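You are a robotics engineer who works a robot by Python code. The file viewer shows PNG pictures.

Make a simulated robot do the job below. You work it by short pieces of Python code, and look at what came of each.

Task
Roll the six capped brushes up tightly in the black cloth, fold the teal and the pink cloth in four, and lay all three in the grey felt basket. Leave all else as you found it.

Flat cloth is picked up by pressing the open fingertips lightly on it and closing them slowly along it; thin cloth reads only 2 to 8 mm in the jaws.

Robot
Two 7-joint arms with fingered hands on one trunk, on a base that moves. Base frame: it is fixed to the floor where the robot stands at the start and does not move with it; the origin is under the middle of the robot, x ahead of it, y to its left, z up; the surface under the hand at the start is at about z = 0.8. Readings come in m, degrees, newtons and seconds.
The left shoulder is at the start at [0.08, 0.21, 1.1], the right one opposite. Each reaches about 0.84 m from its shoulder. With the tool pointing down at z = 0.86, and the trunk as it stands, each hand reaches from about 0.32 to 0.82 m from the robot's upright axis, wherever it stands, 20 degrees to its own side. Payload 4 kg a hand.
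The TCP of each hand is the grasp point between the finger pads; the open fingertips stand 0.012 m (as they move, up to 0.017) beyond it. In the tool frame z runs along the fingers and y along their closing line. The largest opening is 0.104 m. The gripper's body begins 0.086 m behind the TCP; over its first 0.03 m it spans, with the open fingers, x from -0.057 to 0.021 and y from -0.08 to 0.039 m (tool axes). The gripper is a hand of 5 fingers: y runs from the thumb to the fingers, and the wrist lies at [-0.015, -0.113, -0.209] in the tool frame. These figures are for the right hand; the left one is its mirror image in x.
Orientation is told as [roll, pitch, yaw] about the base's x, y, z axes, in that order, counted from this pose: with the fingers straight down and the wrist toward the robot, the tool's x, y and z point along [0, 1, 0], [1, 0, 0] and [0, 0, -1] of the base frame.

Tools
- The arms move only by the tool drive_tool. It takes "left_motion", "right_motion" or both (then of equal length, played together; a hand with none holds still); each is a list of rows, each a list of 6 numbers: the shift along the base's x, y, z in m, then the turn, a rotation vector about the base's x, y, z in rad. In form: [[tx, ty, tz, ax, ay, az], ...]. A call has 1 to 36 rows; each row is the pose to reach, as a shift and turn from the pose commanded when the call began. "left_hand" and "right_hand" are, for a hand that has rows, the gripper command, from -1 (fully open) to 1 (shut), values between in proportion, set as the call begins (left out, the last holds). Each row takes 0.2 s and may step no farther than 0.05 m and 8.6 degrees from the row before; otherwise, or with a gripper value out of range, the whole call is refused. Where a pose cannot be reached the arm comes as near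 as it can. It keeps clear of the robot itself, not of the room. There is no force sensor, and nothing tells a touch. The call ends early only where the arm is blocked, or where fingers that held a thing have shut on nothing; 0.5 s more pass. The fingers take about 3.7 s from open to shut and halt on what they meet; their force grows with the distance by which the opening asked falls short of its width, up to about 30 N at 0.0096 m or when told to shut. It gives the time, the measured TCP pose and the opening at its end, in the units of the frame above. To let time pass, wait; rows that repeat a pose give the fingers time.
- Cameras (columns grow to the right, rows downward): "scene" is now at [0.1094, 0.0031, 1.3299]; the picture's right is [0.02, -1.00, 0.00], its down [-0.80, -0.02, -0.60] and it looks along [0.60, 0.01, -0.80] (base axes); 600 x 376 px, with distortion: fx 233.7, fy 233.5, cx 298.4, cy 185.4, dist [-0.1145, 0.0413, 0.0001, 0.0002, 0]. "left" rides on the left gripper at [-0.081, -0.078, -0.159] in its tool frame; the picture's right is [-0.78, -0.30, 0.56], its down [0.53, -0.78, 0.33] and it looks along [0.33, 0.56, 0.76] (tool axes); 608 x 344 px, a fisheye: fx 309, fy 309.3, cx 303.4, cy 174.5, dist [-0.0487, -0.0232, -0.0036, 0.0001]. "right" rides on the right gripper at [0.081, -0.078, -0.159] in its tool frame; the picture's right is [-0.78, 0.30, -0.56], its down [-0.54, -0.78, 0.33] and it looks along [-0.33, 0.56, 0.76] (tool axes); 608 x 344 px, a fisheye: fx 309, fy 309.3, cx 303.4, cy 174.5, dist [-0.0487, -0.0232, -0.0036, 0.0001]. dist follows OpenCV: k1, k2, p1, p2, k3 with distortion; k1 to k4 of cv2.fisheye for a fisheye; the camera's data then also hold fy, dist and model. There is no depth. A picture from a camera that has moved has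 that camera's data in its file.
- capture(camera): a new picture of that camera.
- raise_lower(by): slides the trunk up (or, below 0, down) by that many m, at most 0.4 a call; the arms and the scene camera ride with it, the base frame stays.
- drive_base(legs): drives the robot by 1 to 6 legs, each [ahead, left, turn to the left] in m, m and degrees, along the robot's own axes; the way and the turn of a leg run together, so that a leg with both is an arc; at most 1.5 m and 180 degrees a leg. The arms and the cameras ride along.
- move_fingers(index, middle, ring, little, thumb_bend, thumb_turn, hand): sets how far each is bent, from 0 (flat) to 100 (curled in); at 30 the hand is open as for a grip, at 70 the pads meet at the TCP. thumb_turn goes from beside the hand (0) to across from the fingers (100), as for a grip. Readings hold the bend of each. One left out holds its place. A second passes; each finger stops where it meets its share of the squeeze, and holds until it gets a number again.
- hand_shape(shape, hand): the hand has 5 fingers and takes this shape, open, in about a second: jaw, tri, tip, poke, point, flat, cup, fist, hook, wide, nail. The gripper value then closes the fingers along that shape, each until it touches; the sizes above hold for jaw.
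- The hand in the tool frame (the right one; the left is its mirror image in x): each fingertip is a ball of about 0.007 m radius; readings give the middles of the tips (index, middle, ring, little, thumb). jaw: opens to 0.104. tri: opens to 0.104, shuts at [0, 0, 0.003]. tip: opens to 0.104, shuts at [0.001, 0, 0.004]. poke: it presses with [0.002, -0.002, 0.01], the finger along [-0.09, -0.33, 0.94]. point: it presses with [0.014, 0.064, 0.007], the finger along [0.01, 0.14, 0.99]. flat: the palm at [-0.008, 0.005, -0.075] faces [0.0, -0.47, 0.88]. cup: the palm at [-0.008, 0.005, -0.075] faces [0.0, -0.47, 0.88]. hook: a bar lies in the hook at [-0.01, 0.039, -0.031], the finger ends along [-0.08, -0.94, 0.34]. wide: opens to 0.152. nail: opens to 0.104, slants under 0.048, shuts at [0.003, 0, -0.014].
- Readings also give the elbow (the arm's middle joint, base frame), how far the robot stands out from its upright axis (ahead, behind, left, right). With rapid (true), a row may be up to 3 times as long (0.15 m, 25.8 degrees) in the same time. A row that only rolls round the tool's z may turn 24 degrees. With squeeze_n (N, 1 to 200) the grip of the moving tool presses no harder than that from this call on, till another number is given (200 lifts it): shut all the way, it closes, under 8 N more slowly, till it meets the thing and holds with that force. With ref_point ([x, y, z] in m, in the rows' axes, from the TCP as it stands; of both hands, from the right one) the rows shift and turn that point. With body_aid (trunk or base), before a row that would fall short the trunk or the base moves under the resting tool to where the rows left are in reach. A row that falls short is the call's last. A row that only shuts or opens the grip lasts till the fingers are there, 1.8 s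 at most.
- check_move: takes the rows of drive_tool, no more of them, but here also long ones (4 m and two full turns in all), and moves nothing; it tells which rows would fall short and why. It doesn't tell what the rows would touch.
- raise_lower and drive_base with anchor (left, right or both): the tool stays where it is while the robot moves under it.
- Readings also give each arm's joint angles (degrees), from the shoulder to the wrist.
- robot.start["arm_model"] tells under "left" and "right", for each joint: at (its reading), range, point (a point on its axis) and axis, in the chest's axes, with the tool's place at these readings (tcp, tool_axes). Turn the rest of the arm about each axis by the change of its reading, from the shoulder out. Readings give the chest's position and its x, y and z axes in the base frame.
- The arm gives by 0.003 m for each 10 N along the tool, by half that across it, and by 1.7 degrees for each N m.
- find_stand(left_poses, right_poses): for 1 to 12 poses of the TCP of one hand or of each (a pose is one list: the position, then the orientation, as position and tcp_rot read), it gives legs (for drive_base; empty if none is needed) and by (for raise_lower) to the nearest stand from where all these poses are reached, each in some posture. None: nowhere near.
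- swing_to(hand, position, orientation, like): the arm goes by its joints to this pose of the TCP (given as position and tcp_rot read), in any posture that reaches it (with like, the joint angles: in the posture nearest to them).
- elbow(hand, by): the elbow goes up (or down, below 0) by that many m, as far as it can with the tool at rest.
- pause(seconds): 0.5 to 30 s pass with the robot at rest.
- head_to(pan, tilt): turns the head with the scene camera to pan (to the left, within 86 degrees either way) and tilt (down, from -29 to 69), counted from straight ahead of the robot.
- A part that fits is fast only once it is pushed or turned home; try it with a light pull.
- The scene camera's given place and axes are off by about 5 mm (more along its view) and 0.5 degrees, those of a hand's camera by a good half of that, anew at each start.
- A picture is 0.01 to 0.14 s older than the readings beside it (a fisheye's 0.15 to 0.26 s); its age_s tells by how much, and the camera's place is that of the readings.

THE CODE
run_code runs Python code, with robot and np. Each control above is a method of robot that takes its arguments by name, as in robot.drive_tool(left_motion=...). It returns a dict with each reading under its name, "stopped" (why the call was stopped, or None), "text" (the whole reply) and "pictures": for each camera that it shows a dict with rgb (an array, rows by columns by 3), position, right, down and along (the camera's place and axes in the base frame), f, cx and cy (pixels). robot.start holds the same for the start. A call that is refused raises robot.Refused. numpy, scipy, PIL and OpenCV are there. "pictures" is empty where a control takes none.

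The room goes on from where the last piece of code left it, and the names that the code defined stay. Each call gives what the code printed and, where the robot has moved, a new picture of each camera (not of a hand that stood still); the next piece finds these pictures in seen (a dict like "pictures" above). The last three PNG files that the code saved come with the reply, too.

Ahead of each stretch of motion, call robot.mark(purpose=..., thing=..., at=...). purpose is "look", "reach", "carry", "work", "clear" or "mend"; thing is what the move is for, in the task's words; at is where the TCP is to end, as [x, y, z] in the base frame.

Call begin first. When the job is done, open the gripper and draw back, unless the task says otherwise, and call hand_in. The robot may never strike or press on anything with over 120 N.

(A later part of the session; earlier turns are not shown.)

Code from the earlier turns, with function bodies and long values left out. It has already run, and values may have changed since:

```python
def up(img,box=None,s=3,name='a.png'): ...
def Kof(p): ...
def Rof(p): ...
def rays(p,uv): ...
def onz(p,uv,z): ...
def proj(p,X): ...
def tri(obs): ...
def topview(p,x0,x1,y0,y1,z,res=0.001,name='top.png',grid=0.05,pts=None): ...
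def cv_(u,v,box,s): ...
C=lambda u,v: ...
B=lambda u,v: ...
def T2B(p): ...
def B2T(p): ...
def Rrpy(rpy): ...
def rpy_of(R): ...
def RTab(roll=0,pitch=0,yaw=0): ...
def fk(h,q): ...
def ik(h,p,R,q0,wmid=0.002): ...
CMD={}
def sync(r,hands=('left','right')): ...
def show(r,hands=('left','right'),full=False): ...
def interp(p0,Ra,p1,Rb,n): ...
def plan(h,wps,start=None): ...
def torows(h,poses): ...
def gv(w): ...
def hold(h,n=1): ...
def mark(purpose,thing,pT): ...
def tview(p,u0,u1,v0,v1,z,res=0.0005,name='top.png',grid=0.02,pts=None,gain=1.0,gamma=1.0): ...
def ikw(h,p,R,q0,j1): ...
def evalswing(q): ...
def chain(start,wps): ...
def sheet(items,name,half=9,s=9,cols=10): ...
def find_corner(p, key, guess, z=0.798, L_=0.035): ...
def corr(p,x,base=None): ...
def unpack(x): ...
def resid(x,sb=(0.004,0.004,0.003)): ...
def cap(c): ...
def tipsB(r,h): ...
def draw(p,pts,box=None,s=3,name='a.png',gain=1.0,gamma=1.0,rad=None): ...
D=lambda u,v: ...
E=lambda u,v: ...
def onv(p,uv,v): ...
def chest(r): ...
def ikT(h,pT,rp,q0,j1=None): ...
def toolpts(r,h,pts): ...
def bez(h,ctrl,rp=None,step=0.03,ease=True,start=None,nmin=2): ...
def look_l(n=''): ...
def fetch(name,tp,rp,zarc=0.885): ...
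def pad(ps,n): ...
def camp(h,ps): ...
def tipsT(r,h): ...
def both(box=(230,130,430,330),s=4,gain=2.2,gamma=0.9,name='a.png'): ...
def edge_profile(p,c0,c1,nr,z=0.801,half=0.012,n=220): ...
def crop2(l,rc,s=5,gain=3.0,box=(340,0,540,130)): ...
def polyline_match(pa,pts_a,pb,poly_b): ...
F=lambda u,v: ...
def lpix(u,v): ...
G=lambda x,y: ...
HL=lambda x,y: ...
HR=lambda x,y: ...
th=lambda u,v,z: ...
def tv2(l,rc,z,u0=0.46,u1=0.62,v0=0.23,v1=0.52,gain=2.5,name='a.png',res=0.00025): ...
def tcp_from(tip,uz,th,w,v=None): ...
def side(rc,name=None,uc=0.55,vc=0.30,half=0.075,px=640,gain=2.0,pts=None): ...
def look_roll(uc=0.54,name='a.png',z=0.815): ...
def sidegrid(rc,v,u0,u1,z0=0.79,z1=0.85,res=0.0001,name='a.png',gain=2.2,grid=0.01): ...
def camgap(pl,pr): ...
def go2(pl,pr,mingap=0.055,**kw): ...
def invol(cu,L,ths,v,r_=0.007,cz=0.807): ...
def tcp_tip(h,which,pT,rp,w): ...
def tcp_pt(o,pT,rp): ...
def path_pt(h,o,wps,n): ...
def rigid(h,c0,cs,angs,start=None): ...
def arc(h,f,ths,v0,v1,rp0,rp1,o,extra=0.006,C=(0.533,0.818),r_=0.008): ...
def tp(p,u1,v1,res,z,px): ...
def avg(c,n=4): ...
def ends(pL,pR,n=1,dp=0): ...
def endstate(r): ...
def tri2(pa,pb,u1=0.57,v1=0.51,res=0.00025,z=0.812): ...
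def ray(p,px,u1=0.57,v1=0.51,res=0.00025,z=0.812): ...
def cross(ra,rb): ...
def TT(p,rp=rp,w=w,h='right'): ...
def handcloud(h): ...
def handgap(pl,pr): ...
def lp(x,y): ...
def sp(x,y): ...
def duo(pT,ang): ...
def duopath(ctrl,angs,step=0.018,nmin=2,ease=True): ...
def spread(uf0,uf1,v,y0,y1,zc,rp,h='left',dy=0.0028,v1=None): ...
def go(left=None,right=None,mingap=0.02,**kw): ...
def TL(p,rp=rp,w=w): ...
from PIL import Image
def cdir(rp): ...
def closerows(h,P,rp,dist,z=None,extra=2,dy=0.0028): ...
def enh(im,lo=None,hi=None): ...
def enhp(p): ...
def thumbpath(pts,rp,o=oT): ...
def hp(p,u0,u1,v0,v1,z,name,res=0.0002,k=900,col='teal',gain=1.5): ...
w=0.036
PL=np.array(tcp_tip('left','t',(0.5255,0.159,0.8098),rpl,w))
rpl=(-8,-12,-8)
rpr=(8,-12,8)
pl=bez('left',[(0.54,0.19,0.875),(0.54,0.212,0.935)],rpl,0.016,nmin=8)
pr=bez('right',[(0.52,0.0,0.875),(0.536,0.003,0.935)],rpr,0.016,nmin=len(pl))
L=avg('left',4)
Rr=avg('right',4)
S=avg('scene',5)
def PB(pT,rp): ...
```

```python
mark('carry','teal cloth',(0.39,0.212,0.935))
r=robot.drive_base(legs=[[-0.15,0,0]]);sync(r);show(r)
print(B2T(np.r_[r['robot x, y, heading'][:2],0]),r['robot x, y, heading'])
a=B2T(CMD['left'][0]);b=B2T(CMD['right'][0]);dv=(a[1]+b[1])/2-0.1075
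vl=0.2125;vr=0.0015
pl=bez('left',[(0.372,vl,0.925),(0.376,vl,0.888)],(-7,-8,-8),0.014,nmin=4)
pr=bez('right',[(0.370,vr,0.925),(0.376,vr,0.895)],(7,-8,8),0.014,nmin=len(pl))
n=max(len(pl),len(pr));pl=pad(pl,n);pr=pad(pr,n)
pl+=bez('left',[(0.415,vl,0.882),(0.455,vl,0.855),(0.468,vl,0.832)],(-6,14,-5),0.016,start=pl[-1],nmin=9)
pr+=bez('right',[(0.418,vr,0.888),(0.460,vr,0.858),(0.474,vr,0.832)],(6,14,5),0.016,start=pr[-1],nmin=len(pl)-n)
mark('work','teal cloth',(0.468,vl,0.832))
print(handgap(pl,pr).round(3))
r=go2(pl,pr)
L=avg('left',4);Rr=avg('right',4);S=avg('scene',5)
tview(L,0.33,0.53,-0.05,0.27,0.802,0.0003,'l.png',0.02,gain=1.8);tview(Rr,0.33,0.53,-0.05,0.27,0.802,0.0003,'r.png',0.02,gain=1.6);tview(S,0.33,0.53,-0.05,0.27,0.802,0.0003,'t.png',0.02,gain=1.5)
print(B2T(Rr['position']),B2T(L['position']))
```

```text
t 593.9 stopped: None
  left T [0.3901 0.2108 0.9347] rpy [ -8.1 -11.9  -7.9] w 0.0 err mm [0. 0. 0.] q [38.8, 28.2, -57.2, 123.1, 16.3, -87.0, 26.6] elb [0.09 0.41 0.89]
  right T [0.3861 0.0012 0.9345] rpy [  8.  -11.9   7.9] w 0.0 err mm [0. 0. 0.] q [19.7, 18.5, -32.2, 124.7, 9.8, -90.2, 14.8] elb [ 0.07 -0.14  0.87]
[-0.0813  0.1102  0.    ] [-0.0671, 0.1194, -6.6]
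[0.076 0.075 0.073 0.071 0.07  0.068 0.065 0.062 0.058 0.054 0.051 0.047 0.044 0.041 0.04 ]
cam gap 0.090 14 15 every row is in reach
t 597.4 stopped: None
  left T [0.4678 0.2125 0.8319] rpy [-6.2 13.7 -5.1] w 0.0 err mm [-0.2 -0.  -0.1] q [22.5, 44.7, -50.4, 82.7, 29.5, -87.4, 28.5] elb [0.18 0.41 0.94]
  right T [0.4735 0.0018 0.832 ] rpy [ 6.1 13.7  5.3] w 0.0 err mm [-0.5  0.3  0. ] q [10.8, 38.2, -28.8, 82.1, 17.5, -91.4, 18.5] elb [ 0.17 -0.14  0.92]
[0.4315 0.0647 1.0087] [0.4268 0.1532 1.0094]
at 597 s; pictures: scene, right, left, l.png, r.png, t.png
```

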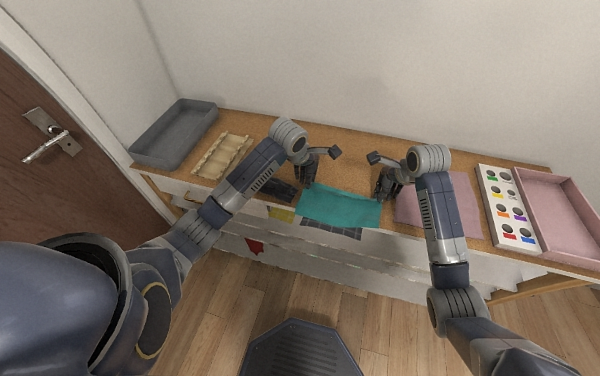

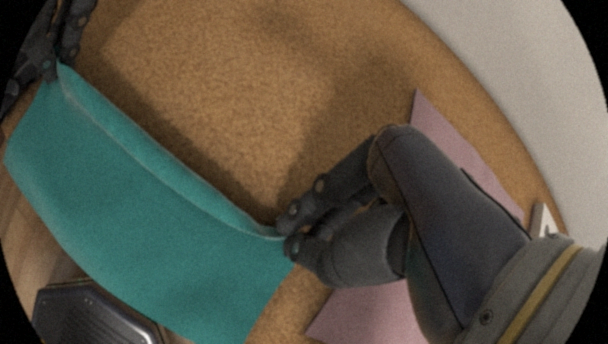

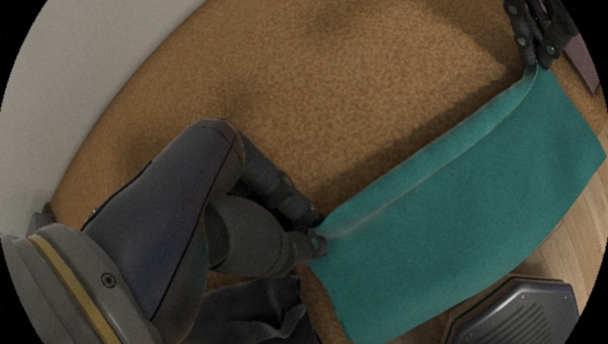

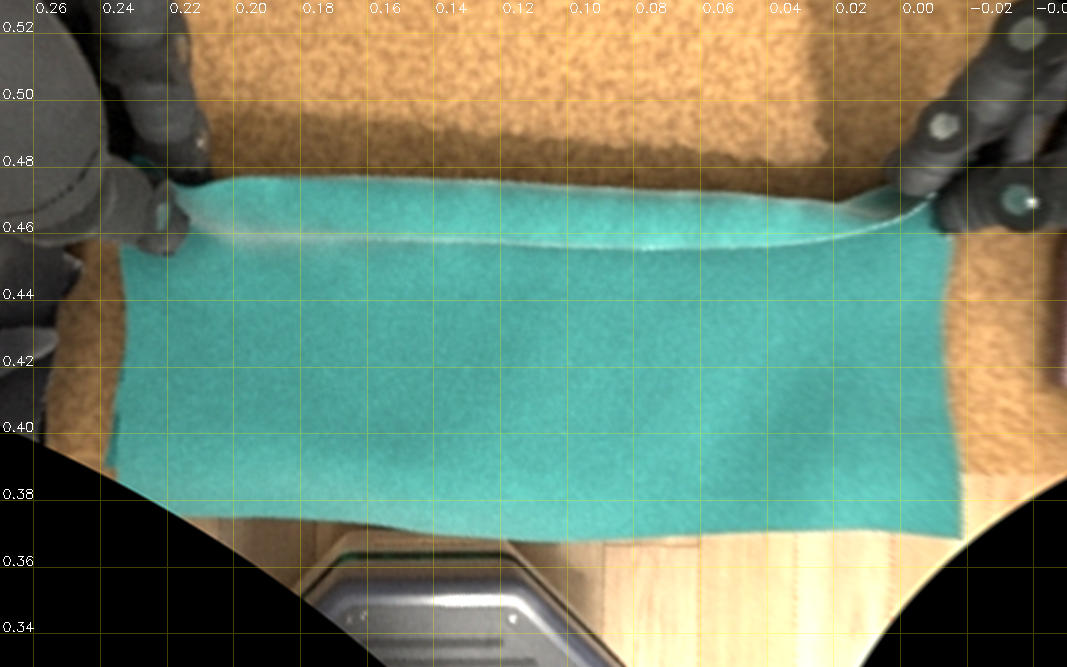

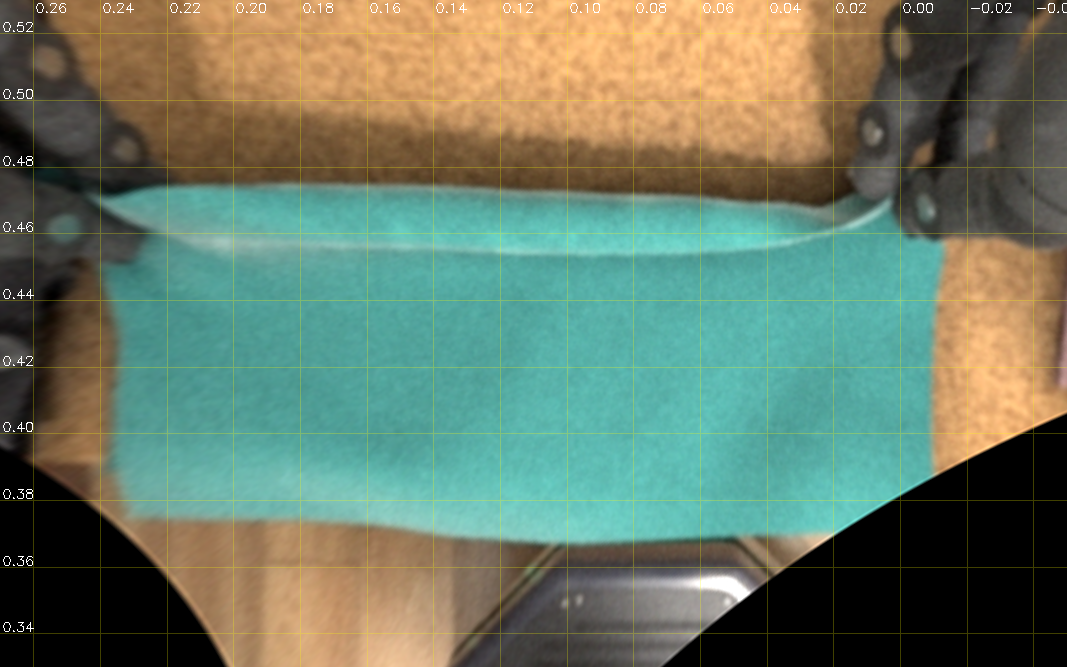

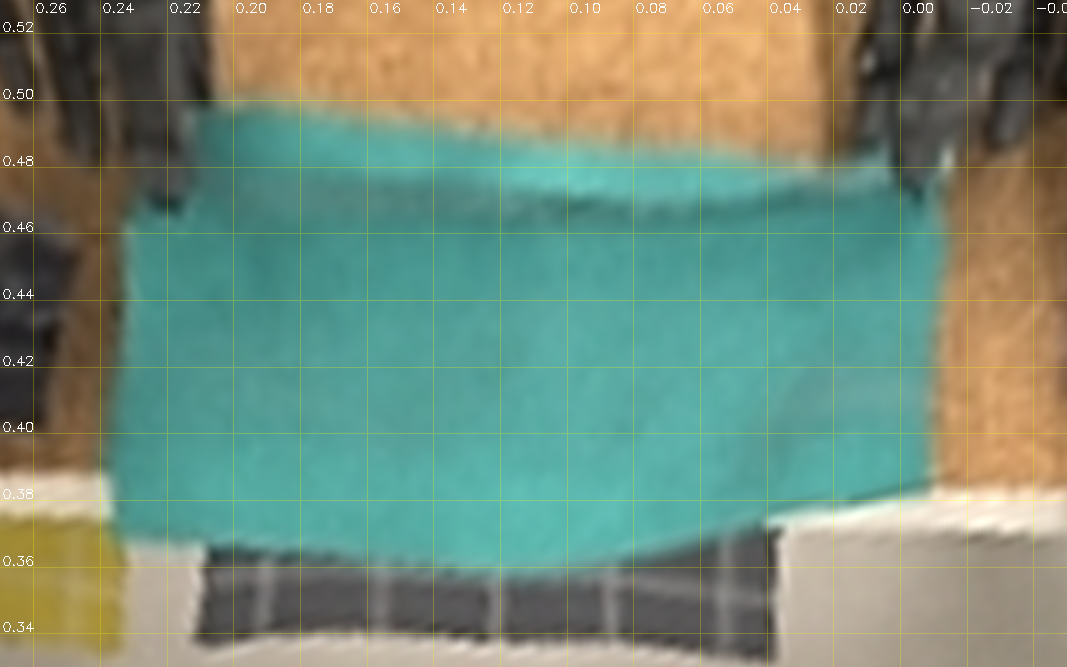

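```python
pl=bez('left',[(0.474,vl,0.821)],(-4,20,-5),0.008);pr=bez('right',[(0.478,vr,0.821)],(4,20,5),0.008)
r=go2(pl,pr,quiet=True)
mark('clear','teal cloth',(0.44,0.21,0.90))
pl=plan('left',[((0.479,vl,0.825),None,0.01,4)]);pr=plan('right',[((0.483,vr,0.825),None,0.01,4)])
pl+=bez('left',[(0.485,0.215,0.875),(0.40,0.20,0.895)],(-4,-25,-20),0.028,start=pl[-1])
pr+=bez('right',[(0.49,0.0,0.875),(0.47,0.01,0.895)],(2,-3,50),0.028,start=pr[-1])
print(handgap(pl,pr).round(3))
r=go2(pl,pr,lw=0.03,rw=0.034)
L=avg('left',5);Rr=avg('right',5);S=avg('scene',5)
side(L,'l.png',0.42,0.11,0.14,900,1.8);tview(Rr,0.33,0.53,-0.05,0.27,0.802,0.0003,'r.png',0.02,gain=1.6);tview(S,0.33,0.53,-0.05,0.27,0.802,0.0003,'t.png',0.02,gain=1.5)
print(B2T(Rr['position']),B2T(L['position']))
```

```text
cam gap 0.075 3 2 every row is in reach
[0.025 0.025 0.025 0.025 0.032 0.045 0.064 0.088 0.115 0.134 0.132 0.128 0.121]
cam gap 0.075 12 13 every row is in reach
t 601.4 stopped: None
  left T [0.4004 0.1999 0.8952] rpy [ -3.8 -24.9 -19.9] w 0.0311 err mm [ 0.4 -0.1  0.2] q [56.2, 2.5, -64.1, 120.7, 17.2, -61.2, -10.2] elb [-0.01  0.33  0.86]
  right T [0.4704 0.0101 0.8948] rpy [ 2.1 -3.  50. ] w 0.0335 err mm [ 0.4  0.1 -0.2] q [19.0, 40.4, -27.8, 87.2, 44.1, -88.7, -27.8] elb [ 0.17 -0.17  0.92]
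[ 0.3565 -0.0062  1.0482] [0.248  0.1815 1.009 ]
at 601 s; pictures: scene, right, left, l.png, r.png, t.png
```

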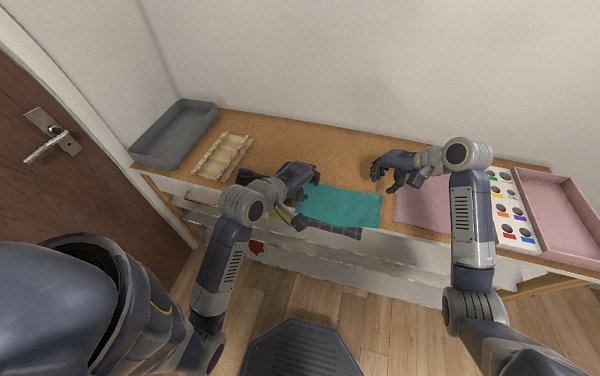

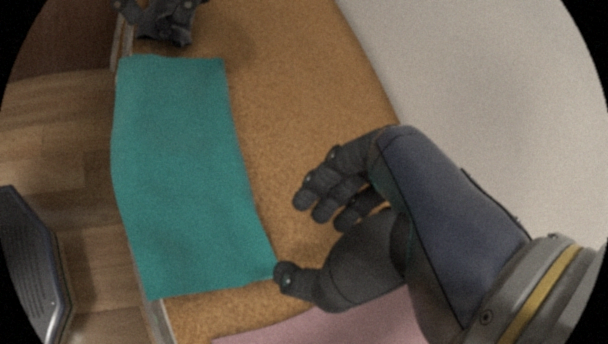

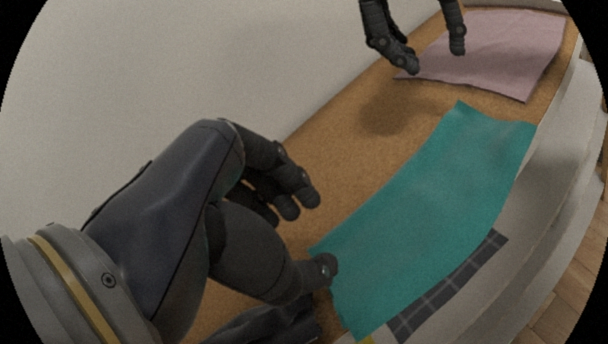

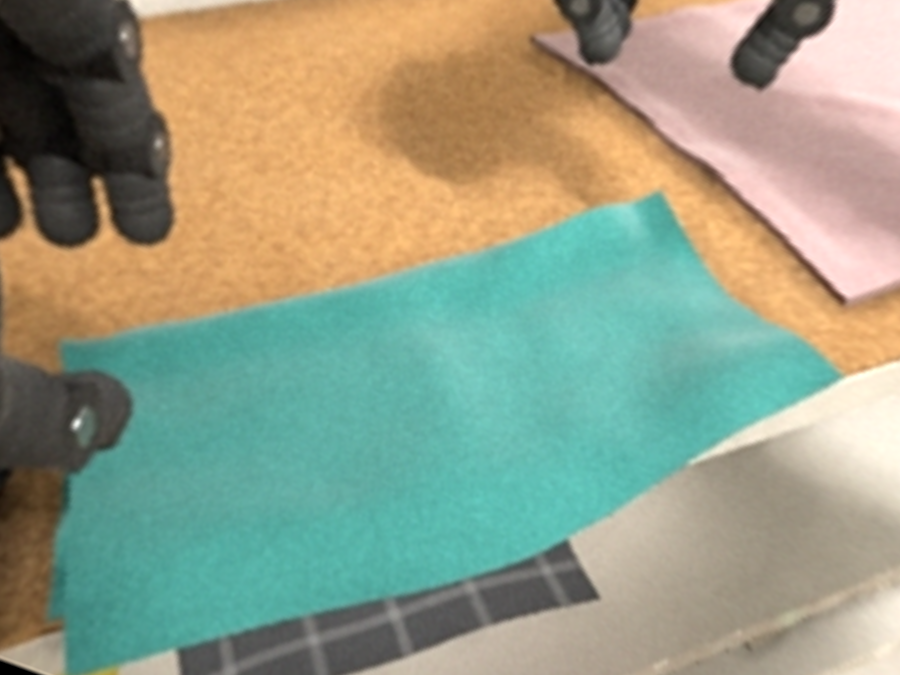

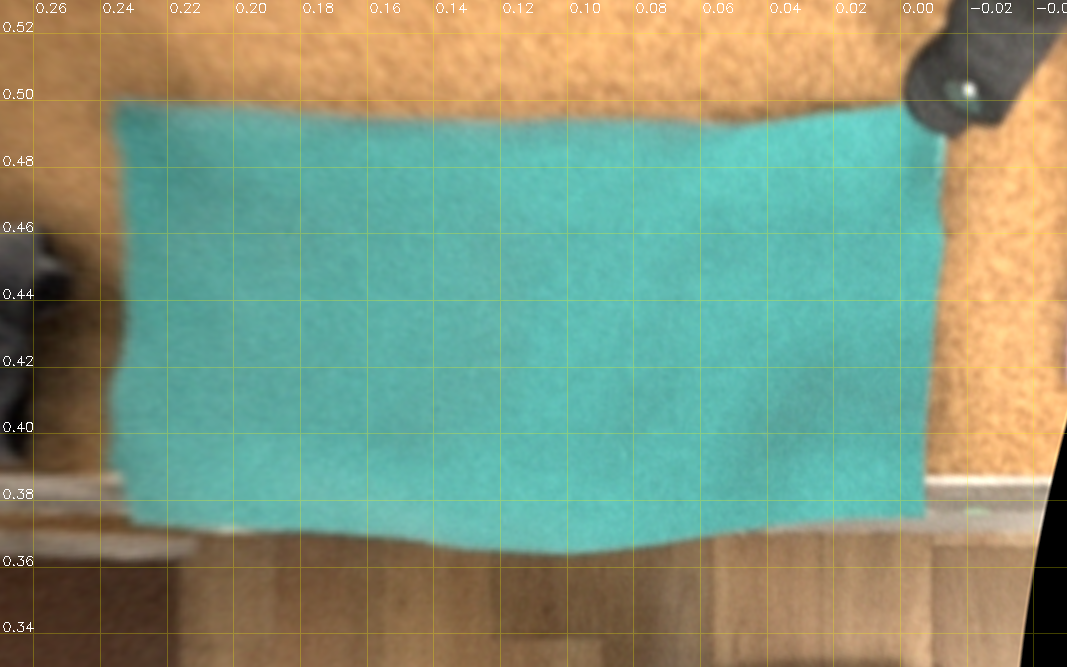

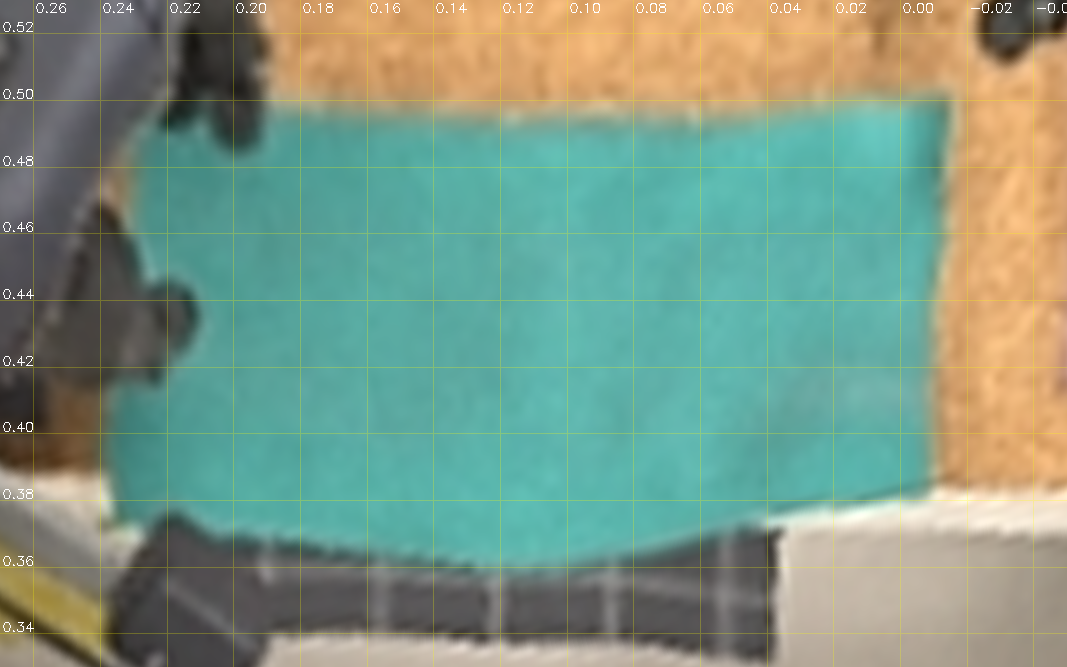

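```python
w=0.027;rpl=(-2,-1.6,-8);rpr=(2,-1.8,8)
PL=np.array(tcp_tip('left','t',(0.4665,0.2215,0.805),rpl,w));PL[2]=0.8100
PR=np.array(tcp_tip('right','t',(0.466,0.001,0.805),rpr,w));PR[2]=0.8114
print(PL,PR)
pl=bez('left',[(0.48,0.218,0.89),PL+[0,0,0.014]],rpl,0.025,nmin=7);pl+=plan('left',[(PL,None,0.007)],start=pl[-1])
pr=bez('right',[(0.487,0.003,0.88),PR+[0,0,0.014]],rpr,0.025,nmin=len(pl)-2);pr+=plan('right',[(PR,None,0.007)],start=pr[-1])
print(handgap(pl,pr).round(3))
mark('mend','teal cloth',PL)
r=go2(pl,pr,lw=w,rw=w)
L=avg('left',2);Rr=avg('right',2)
a=side(L,None,PL[0],PL[1],0.05,500,1.8);b=side(Rr,None,PR[0],PR[1],0.05,500,1.6);Image.fromarray(np.hstack([a,b])).save('a.png')
r=go(left=hold('left',6),right=hold('right',6),lw=0,rw=0,squeeze_n=18,full=True)
pl=plan('left',[(PL+[0,0,0.006],None,0.003),(PL+[-0.008,-0.002,0.028],None,0.009)]);pr=plan('right',[(PR+[0,0,0.006],None,0.003),(PR+[-0.008,0.002,0.028],None,0.009)])
r=go(left=pl,right=pr,full=True)
L=avg('left',3);Rr=avg('right',3)
side(L,'l.png',0.45,0.11,0.14,800,1.8);side(Rr,'r.png',0.45,0.11,0.14,800,1.6)
```

```text
[0.4877 0.2186 0.81  ] [0.4872 0.0039 0.8114]
[0.123 0.127 0.115 0.089 0.066 0.049 0.038 0.038 0.038]
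cam gap 0.088 9 9 every row is in reach
t 603.7 stopped: None
  left T [0.487  0.2183 0.8122] rpy [-2.1 -1.7 -8. ] w 0.0289 err mm [-0.8 -0.4  2.2] q [29.8, 36.5, -58.3, 88.6, 17.6, -70.8, 25.5] elb [0.14 0.42 0.91]
  right T [0.487  0.0036 0.8145] rpy [ 2.1 -2.1  8. ] w 0.0251 err mm [-0.2 -0.3  3.1] q [11.9, 26.9, -29.5, 89.5, 7.2, -74.0, 13.2] elb [ 0.12 -0.14  0.89]
t 606.4 stopped: None
  left T [0.4871 0.2175 0.8116] rpy [-2.2 -1.7 -8. ] w 0.0 err mm [-0.7 -1.2  1.6] q [29.8, 36.4, -58.3, 88.6, 17.6, -70.7, 25.5] elb [0.14 0.42 0.91]
    tips [[-0.006, 0.0033, 0.0036], [0.0112, -0.0033, 0.0024], [0.0266, -0.0014, 0.0003], [0.0432, 0.0018, -0.0123], [0.0023, -0.0095, 0.0008]] [70.0, 73.0, 72.0, 72.0, 66.0, 100.0]
  right T [0.4869 0.0039 0.8136] rpy [ 2.1 -2.   8. ] w 0.0 err mm [-0.4  0.   2.2] q [11.8, 26.8, -29.6, 89.5, 7.2, -74.0, 13.2] elb [ 0.12 -0.14  0.89]
    tips [[0.0043, 0.0022, 0.0035], [-0.0101, 0.0023, 0.0051], [-0.0288, -0.0002, -0.0003], [-0.0429, 0.0019, -0.012], [0.0009, -0.0128, 0.0036]] [71.0, 71.0, 72.0, 72.0, 66.0, 100.0]
t 607.9 stopped: None
  left T [0.4793 0.2162 0.8382] rpy [-2.1 -1.7 -7.9] w 0.0 err mm [-0.5 -0.4  0.2] q [29.5, 37.9, -57.1, 92.8, 18.4, -75.9, 26.3] elb [0.14 0.42 0.92]
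    tips [[-0.0061, 0.0038, 0.004], [0.0114, -0.0029, 0.0023], [0.0266, -0.0014, 0.0003], [0.0432, 0.0018, -0.0123], [0.0016, -0.0084, 0.0007]] [69.0, 73.0, 72.0, 72.0, 68.0, 100.0]
  right T [0.4785 0.0054 0.8392] rpy [ 2.1 -2.   8. ] w 0.0 err mm [-0.7 -0.5 -0.2] q [11.4, 28.0, -29.2, 93.7, 7.5, -79.3, 13.9] elb [ 0.12 -0.14  0.89]
    tips [[0.0043, 0.0022, 0.0035], [-0.0101, 0.0023, 0.0051], [-0.0288, -0.0002, -0.0003], [-0.0429, 0.0019, -0.012], [0.0005, -0.012, 0.0037]] [70.0, 71.0, 72.0, 72.0, 66.0, 100.0]
at 608 s; pictures: scene, right, left, a.png, l.png, r.png
```

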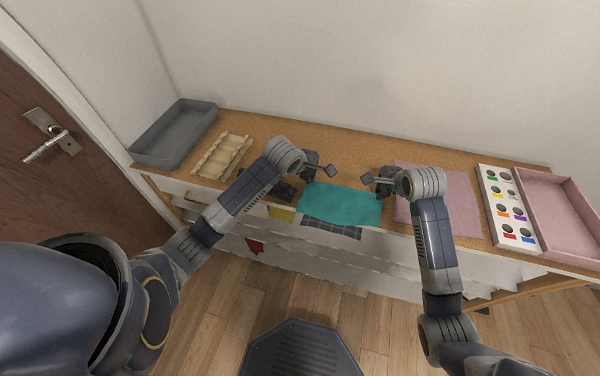

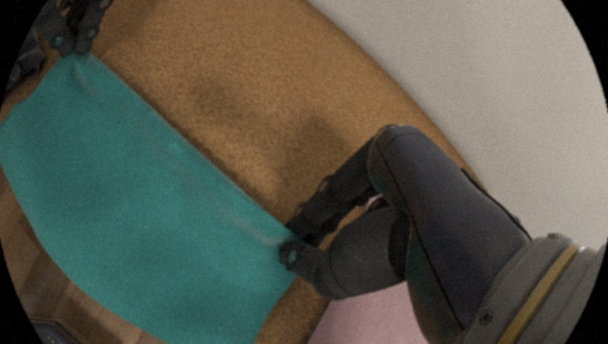

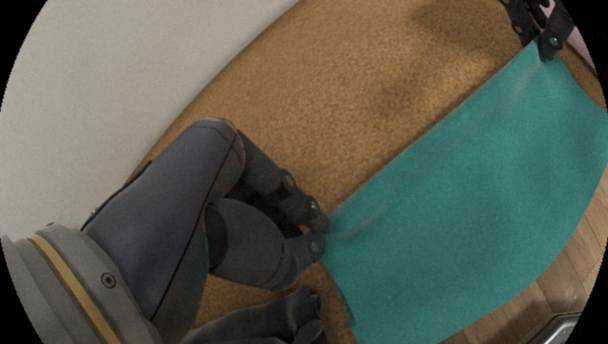

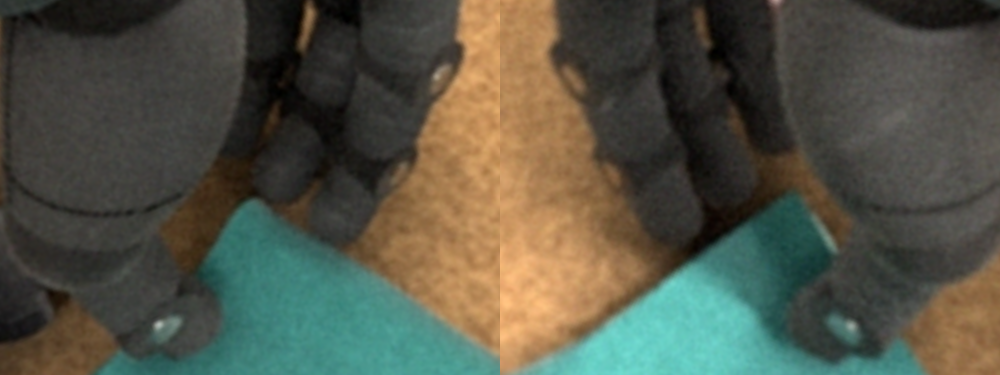

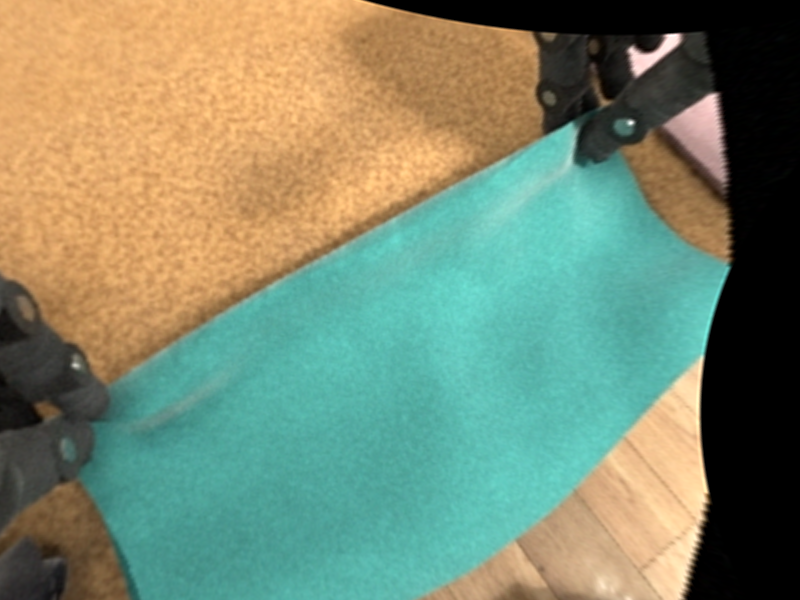

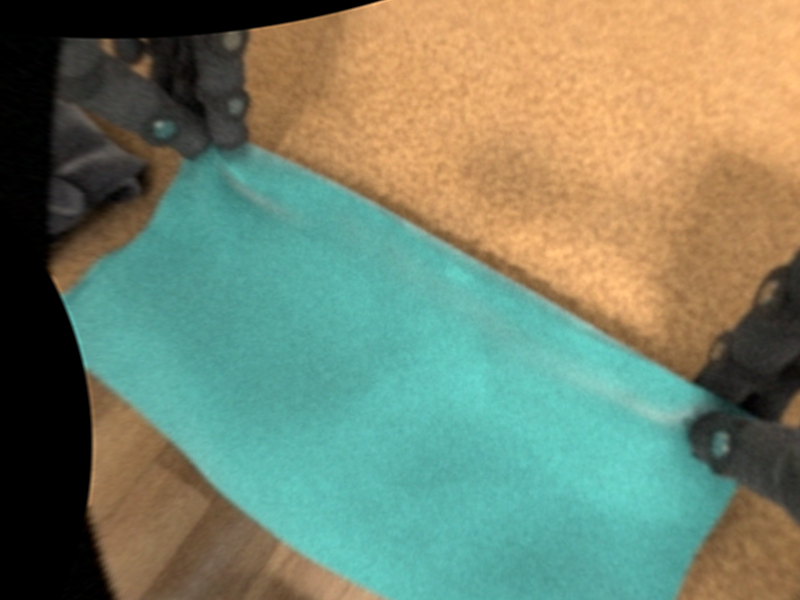

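```python
vl=0.2155;vr=0.006
pl=bez('left',[(0.455,vl,0.91),(0.41,vl,0.935),(0.372,vl,0.925)],(-7,-10,-8),0.02,nmin=9)
pr=bez('right',[(0.455,vr,0.91),(0.41,vr,0.935),(0.372,vr,0.925)],(7,-10,8),0.02,nmin=len(pl))
mark('mend','teal cloth',(0.372,vl,0.925))
r=go2(pl,pr)
L=avg('left',4);Rr=avg('right',4);S=avg('scene',6)
draw(S,None,(280,170,400,260),8,'t.png',1.5)
draw(L,None,(270,30,608,344),3,'l.png',1.7);draw(Rr,None,(0,30,338,344),3,'r.png',1.5)
```

```text
cam gap 0.086 10 10 every row is in reach
t 610.4 stopped: None
  left T [0.3717 0.2157 0.925 ] rpy [-7.  -9.8 -8.2] w 0.0 err mm [-0.3  0.2  0. ] q [41.4, 25.8, -59.8, 125.4, 15.1, -89.5, 25.5] elb [0.08 0.41 0.89]
  right T [0.3721 0.0062 0.9255] rpy [ 7.1 -9.9  7.7] w 0.0 err mm [0.1 0.2 0.5] q [15.5, 16.3, -30.1, 125.8, 6.4, -92.1, 14.8] elb [ 0.07 -0.13  0.87]
at 612 s; pictures: scene, right, left, t.png, l.png, r.png
```

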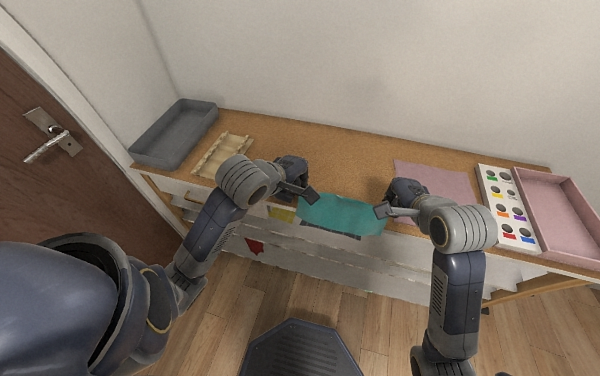

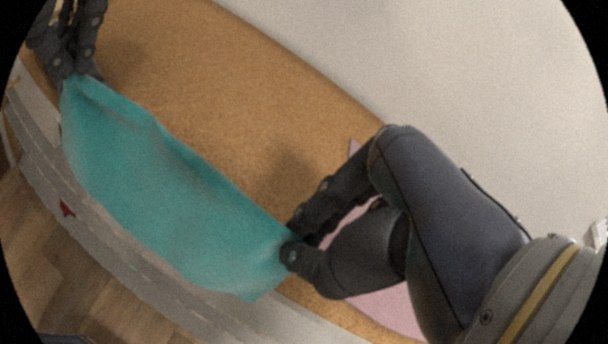

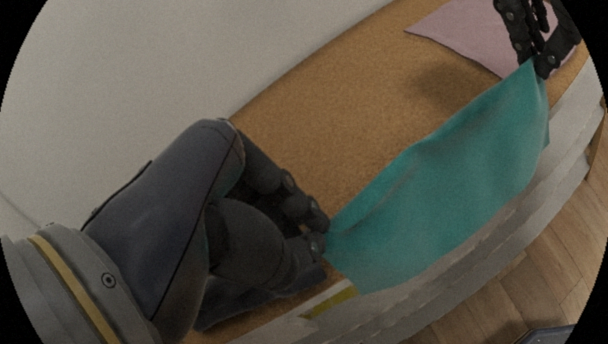

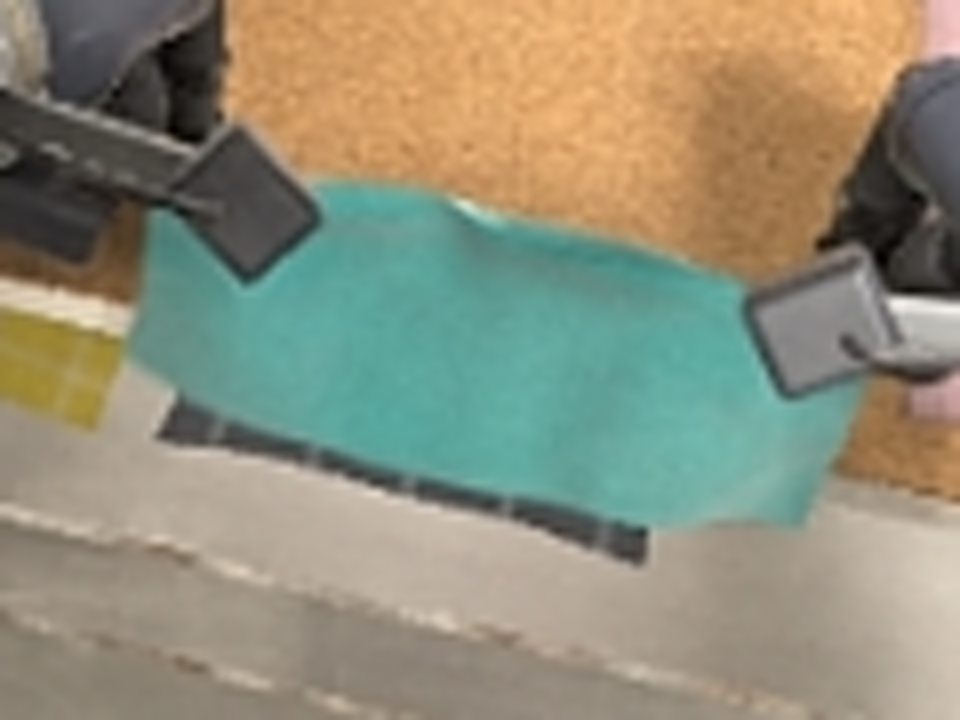

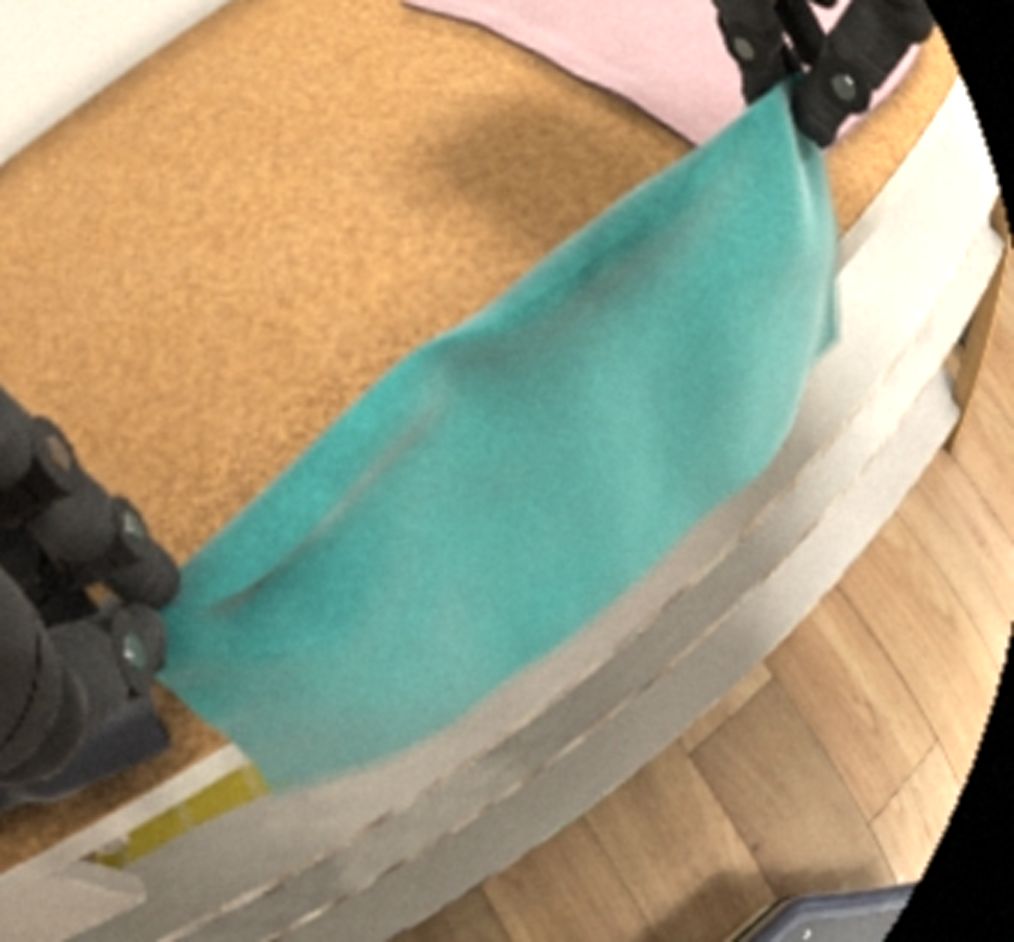

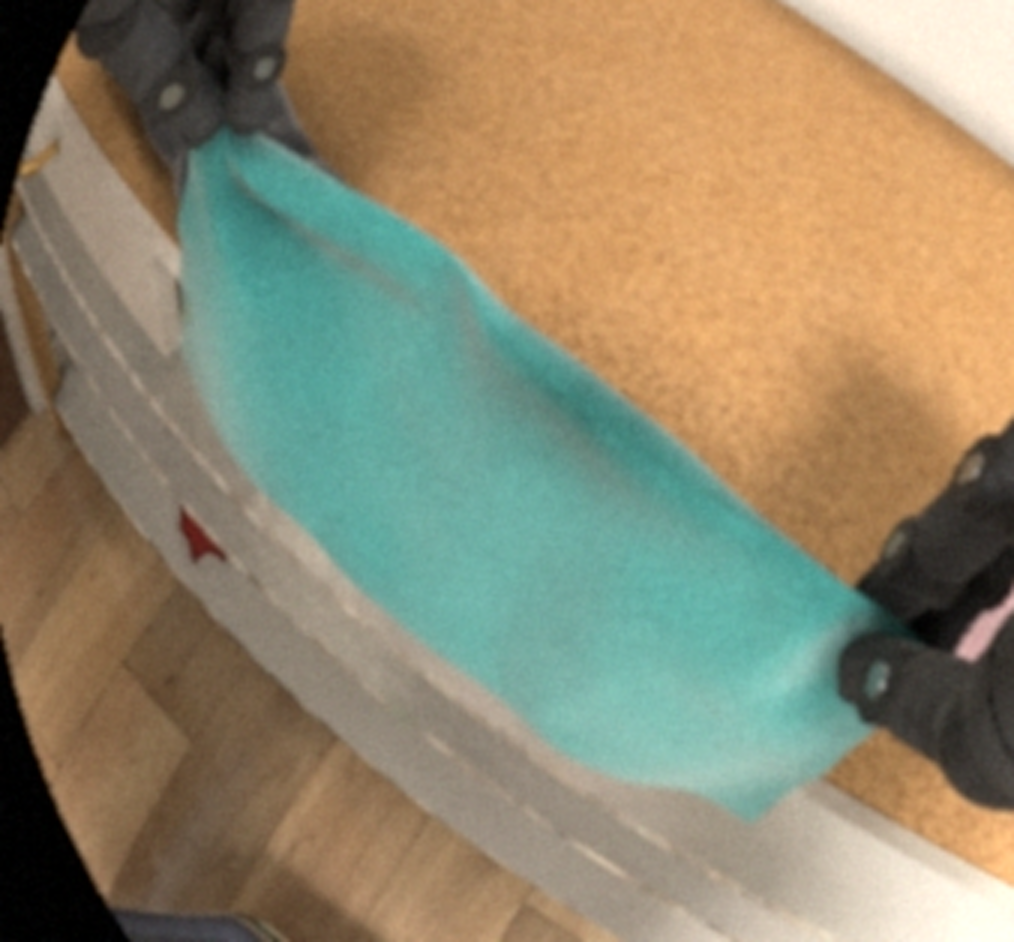

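```python
vl=0.218;vr=0.003
pl=bez('left',[(0.355,vl,0.925),(0.362,vl,0.892)],(-7,-8,-8),0.014,nmin=4)
pr=bez('right',[(0.355,vr,0.925),(0.362,vr,0.892)],(7,-8,8),0.014,nmin=len(pl))
n=len(pl)
pl+=bez('left',[(0.405,vl,0.882),(0.450,vl,0.855),(0.464,vl,0.824)],(-5,16,-6),0.016,start=pl[-1],nmin=10)
pr+=bez('right',[(0.405,vr,0.882),(0.450,vr,0.855),(0.465,vr,0.824)],(5,16,6),0.016,start=pr[-1],nmin=len(pl)-n)
mark('work','teal cloth',(0.464,vl,0.824))
print(handgap(pl,pr).round(3))
r=go2(pl,pr)
L=avg('left',4);Rr=avg('right',4);S=avg('scene',8)
tview(L,0.33,0.53,-0.05,0.27,0.802,0.0003,'l.png',0.02,gain=1.8);tview(Rr,0.33,0.53,-0.05,0.27,0.802,0.0003,'r.png',0.02,gain=1.6);tview(S,0.31,0.51,-0.05,0.27,0.802,0.0003,'t.png',0.02,gain=1.5)
```

```text
[0.072 0.074 0.074 0.073 0.072 0.069 0.066 0.062 0.058 0.054 0.05  0.046 0.042 0.04  0.038]
cam gap 0.088 15 15 every row is in reach
t 615.2 stopped: None
  left T [0.4642 0.2183 0.8242] rpy [-5.2 15.7 -6.3] w 0.0 err mm [0.2 0.3 0.2] q [23.7, 45.9, -52.7, 81.3, 31.7, -87.6, 27.4] elb [0.18 0.42 0.94]
  right T [0.4645 0.0031 0.8247] rpy [ 4.8 15.9  5.9] w 0.0 err mm [-0.5  0.1  0.7] q [8.5, 37.5, -26.5, 81.7, 15.7, -93.5, 17.0] elb [ 0.17 -0.14  0.91]
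at 615 s; pictures: scene, right, left, l.png, r.png, t.png
```

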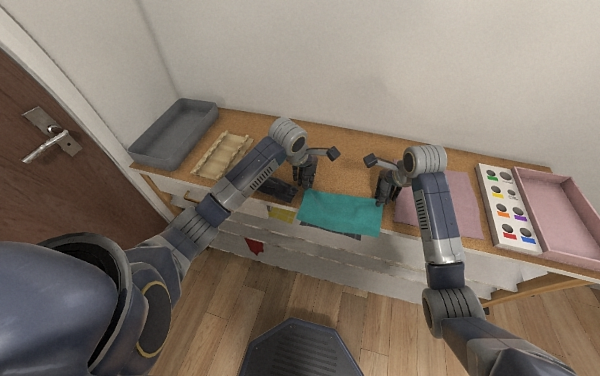

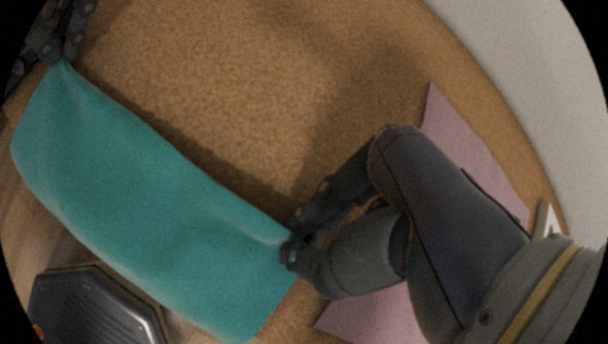

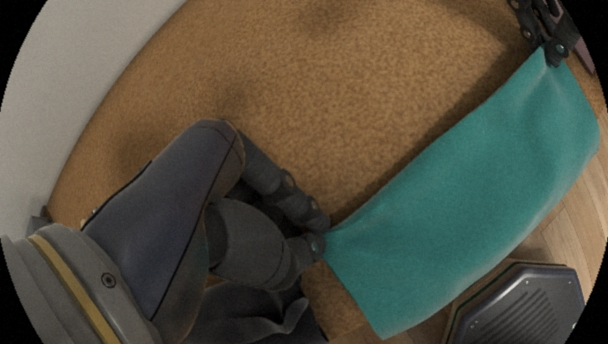

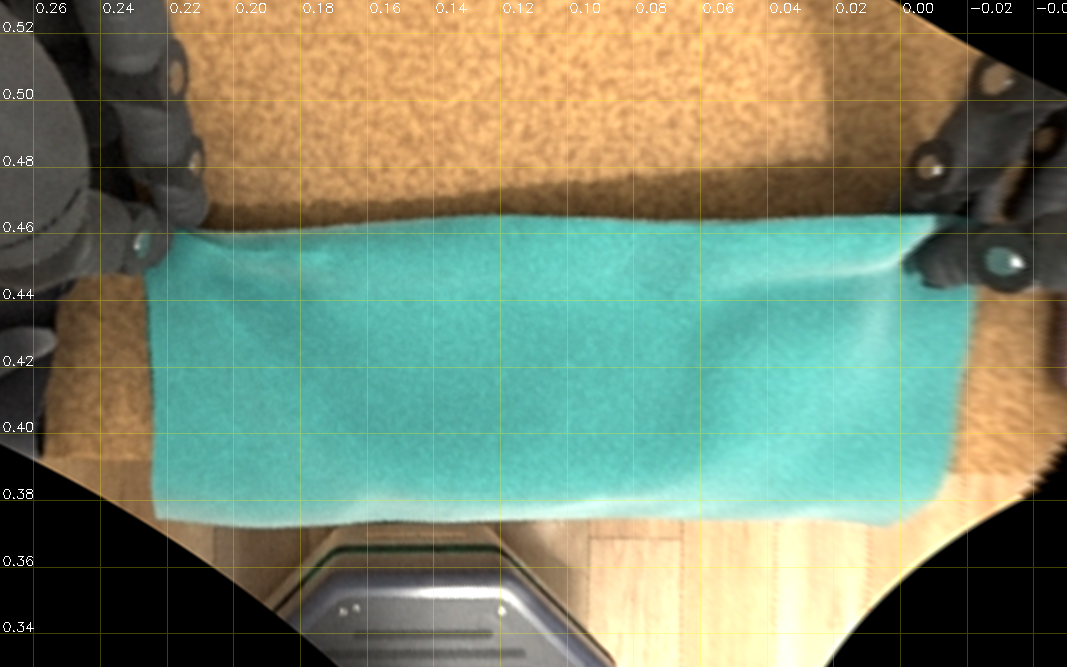

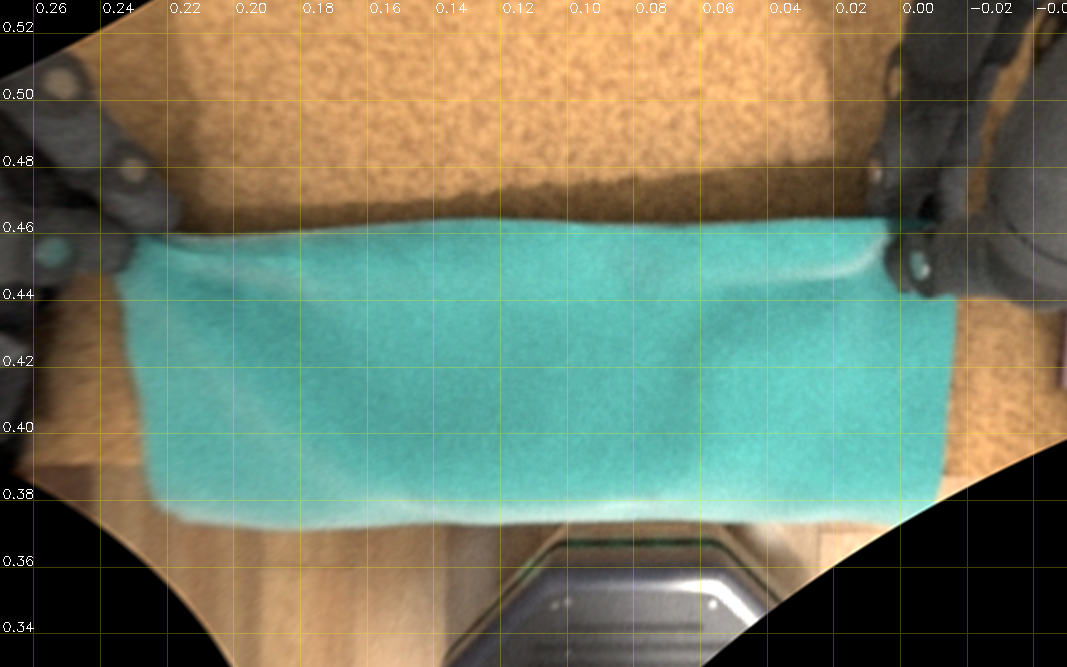

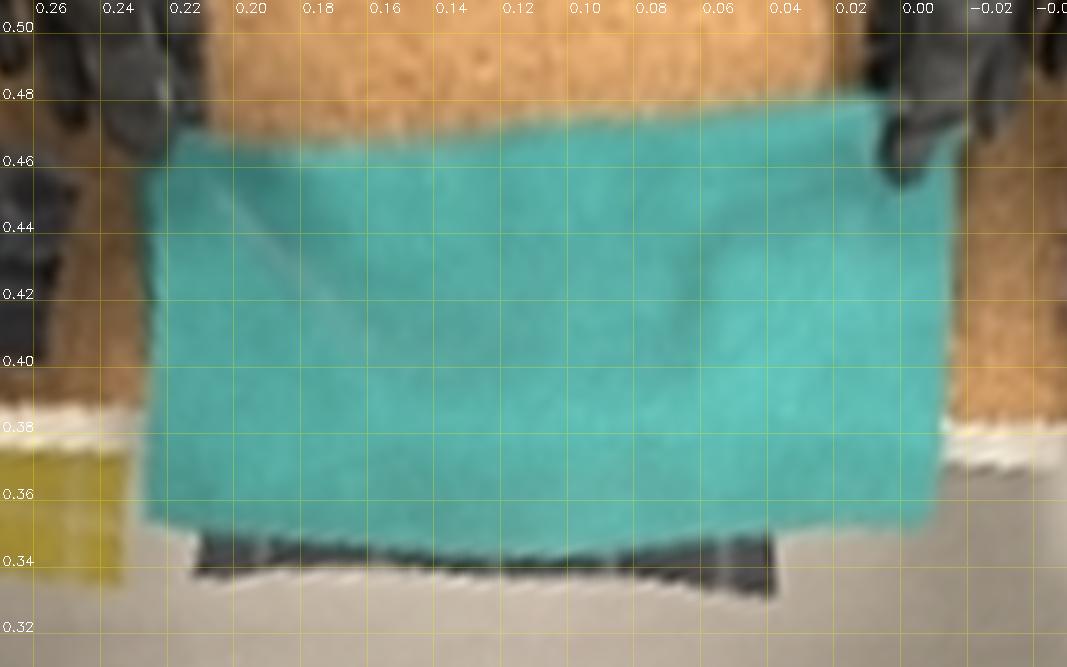

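```python
def release_stroke(h,v,u_nose,rp,w=0.028,drag=0.015,zp=0.8082):
    o=np.array((0,-w/2-0.008,0.003))
    t0=np.array((u_nose-0.026,v,0.8135))
    P0=np.array(tcp_pt(o,t0,rp))
    p=bez(h,[P0],rp,0.008,nmin=3)
    return p,[(T2B(P0),RTab(*rp))]*5+thumbpath([t0+[0,0,-0.002],(t0[0],v,zp),(t0[0]+0.002,v,zp),(t0[0]+drag*0.45,v,zp),(t0[0]+drag*0.8,v,zp),(t0[0]+drag,v,zp)],rp,o)
rpr=(3,-12,12)
p1,p2=release_stroke('right',0.002,0.470,rpr,zp=0.8088)
print(B2T(p1[-1][0]),handgap([CMD['left']],p1+p2).min())
mark('work','teal cloth',B2T(p2[-1][0]))
r=go(right=p1,quiet=True);r=go(right=p2,rw=0.028)
rpl=(-4,-20,-28)
p1,p2=release_stroke('left',0.218,0.467,rpl,zp=0.8080)
print(B2T(p1[-1][0]),handgap(p1+p2,[CMD['right']]).min())
L=avg('left',3);Rr=avg('right',3);S=avg('scene',6)
tview(L,0.33,0.53,-0.05,0.27,0.802,0.0003,'l.png',0.02,gain=1.8);side(Rr,'r.png',0.43,0.09,0.13,800,1.6);tview(S,0.31,0.51,-0.05,0.27,0.802,0.0003,'t.png',0.02,gain=1.5)
```

```text
[0.4645 0.0062 0.821 ] 0.041311138936737546
t 619.9 stopped: None
  right T [0.4791 0.0065 0.8183] rpy [  3.2 -11.7  11.7] w 0.0278 err mm [-0.4  0.3  2. ] q [15.1, 17.8, -29.0, 96.5, 7.9, -63.0, 5.8] elb [ 0.07 -0.13  0.87]
[0.4584 0.209  0.8238] 0.07561037383306649
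at 620 s; pictures: scene, right, l.png, r.png, t.png
```

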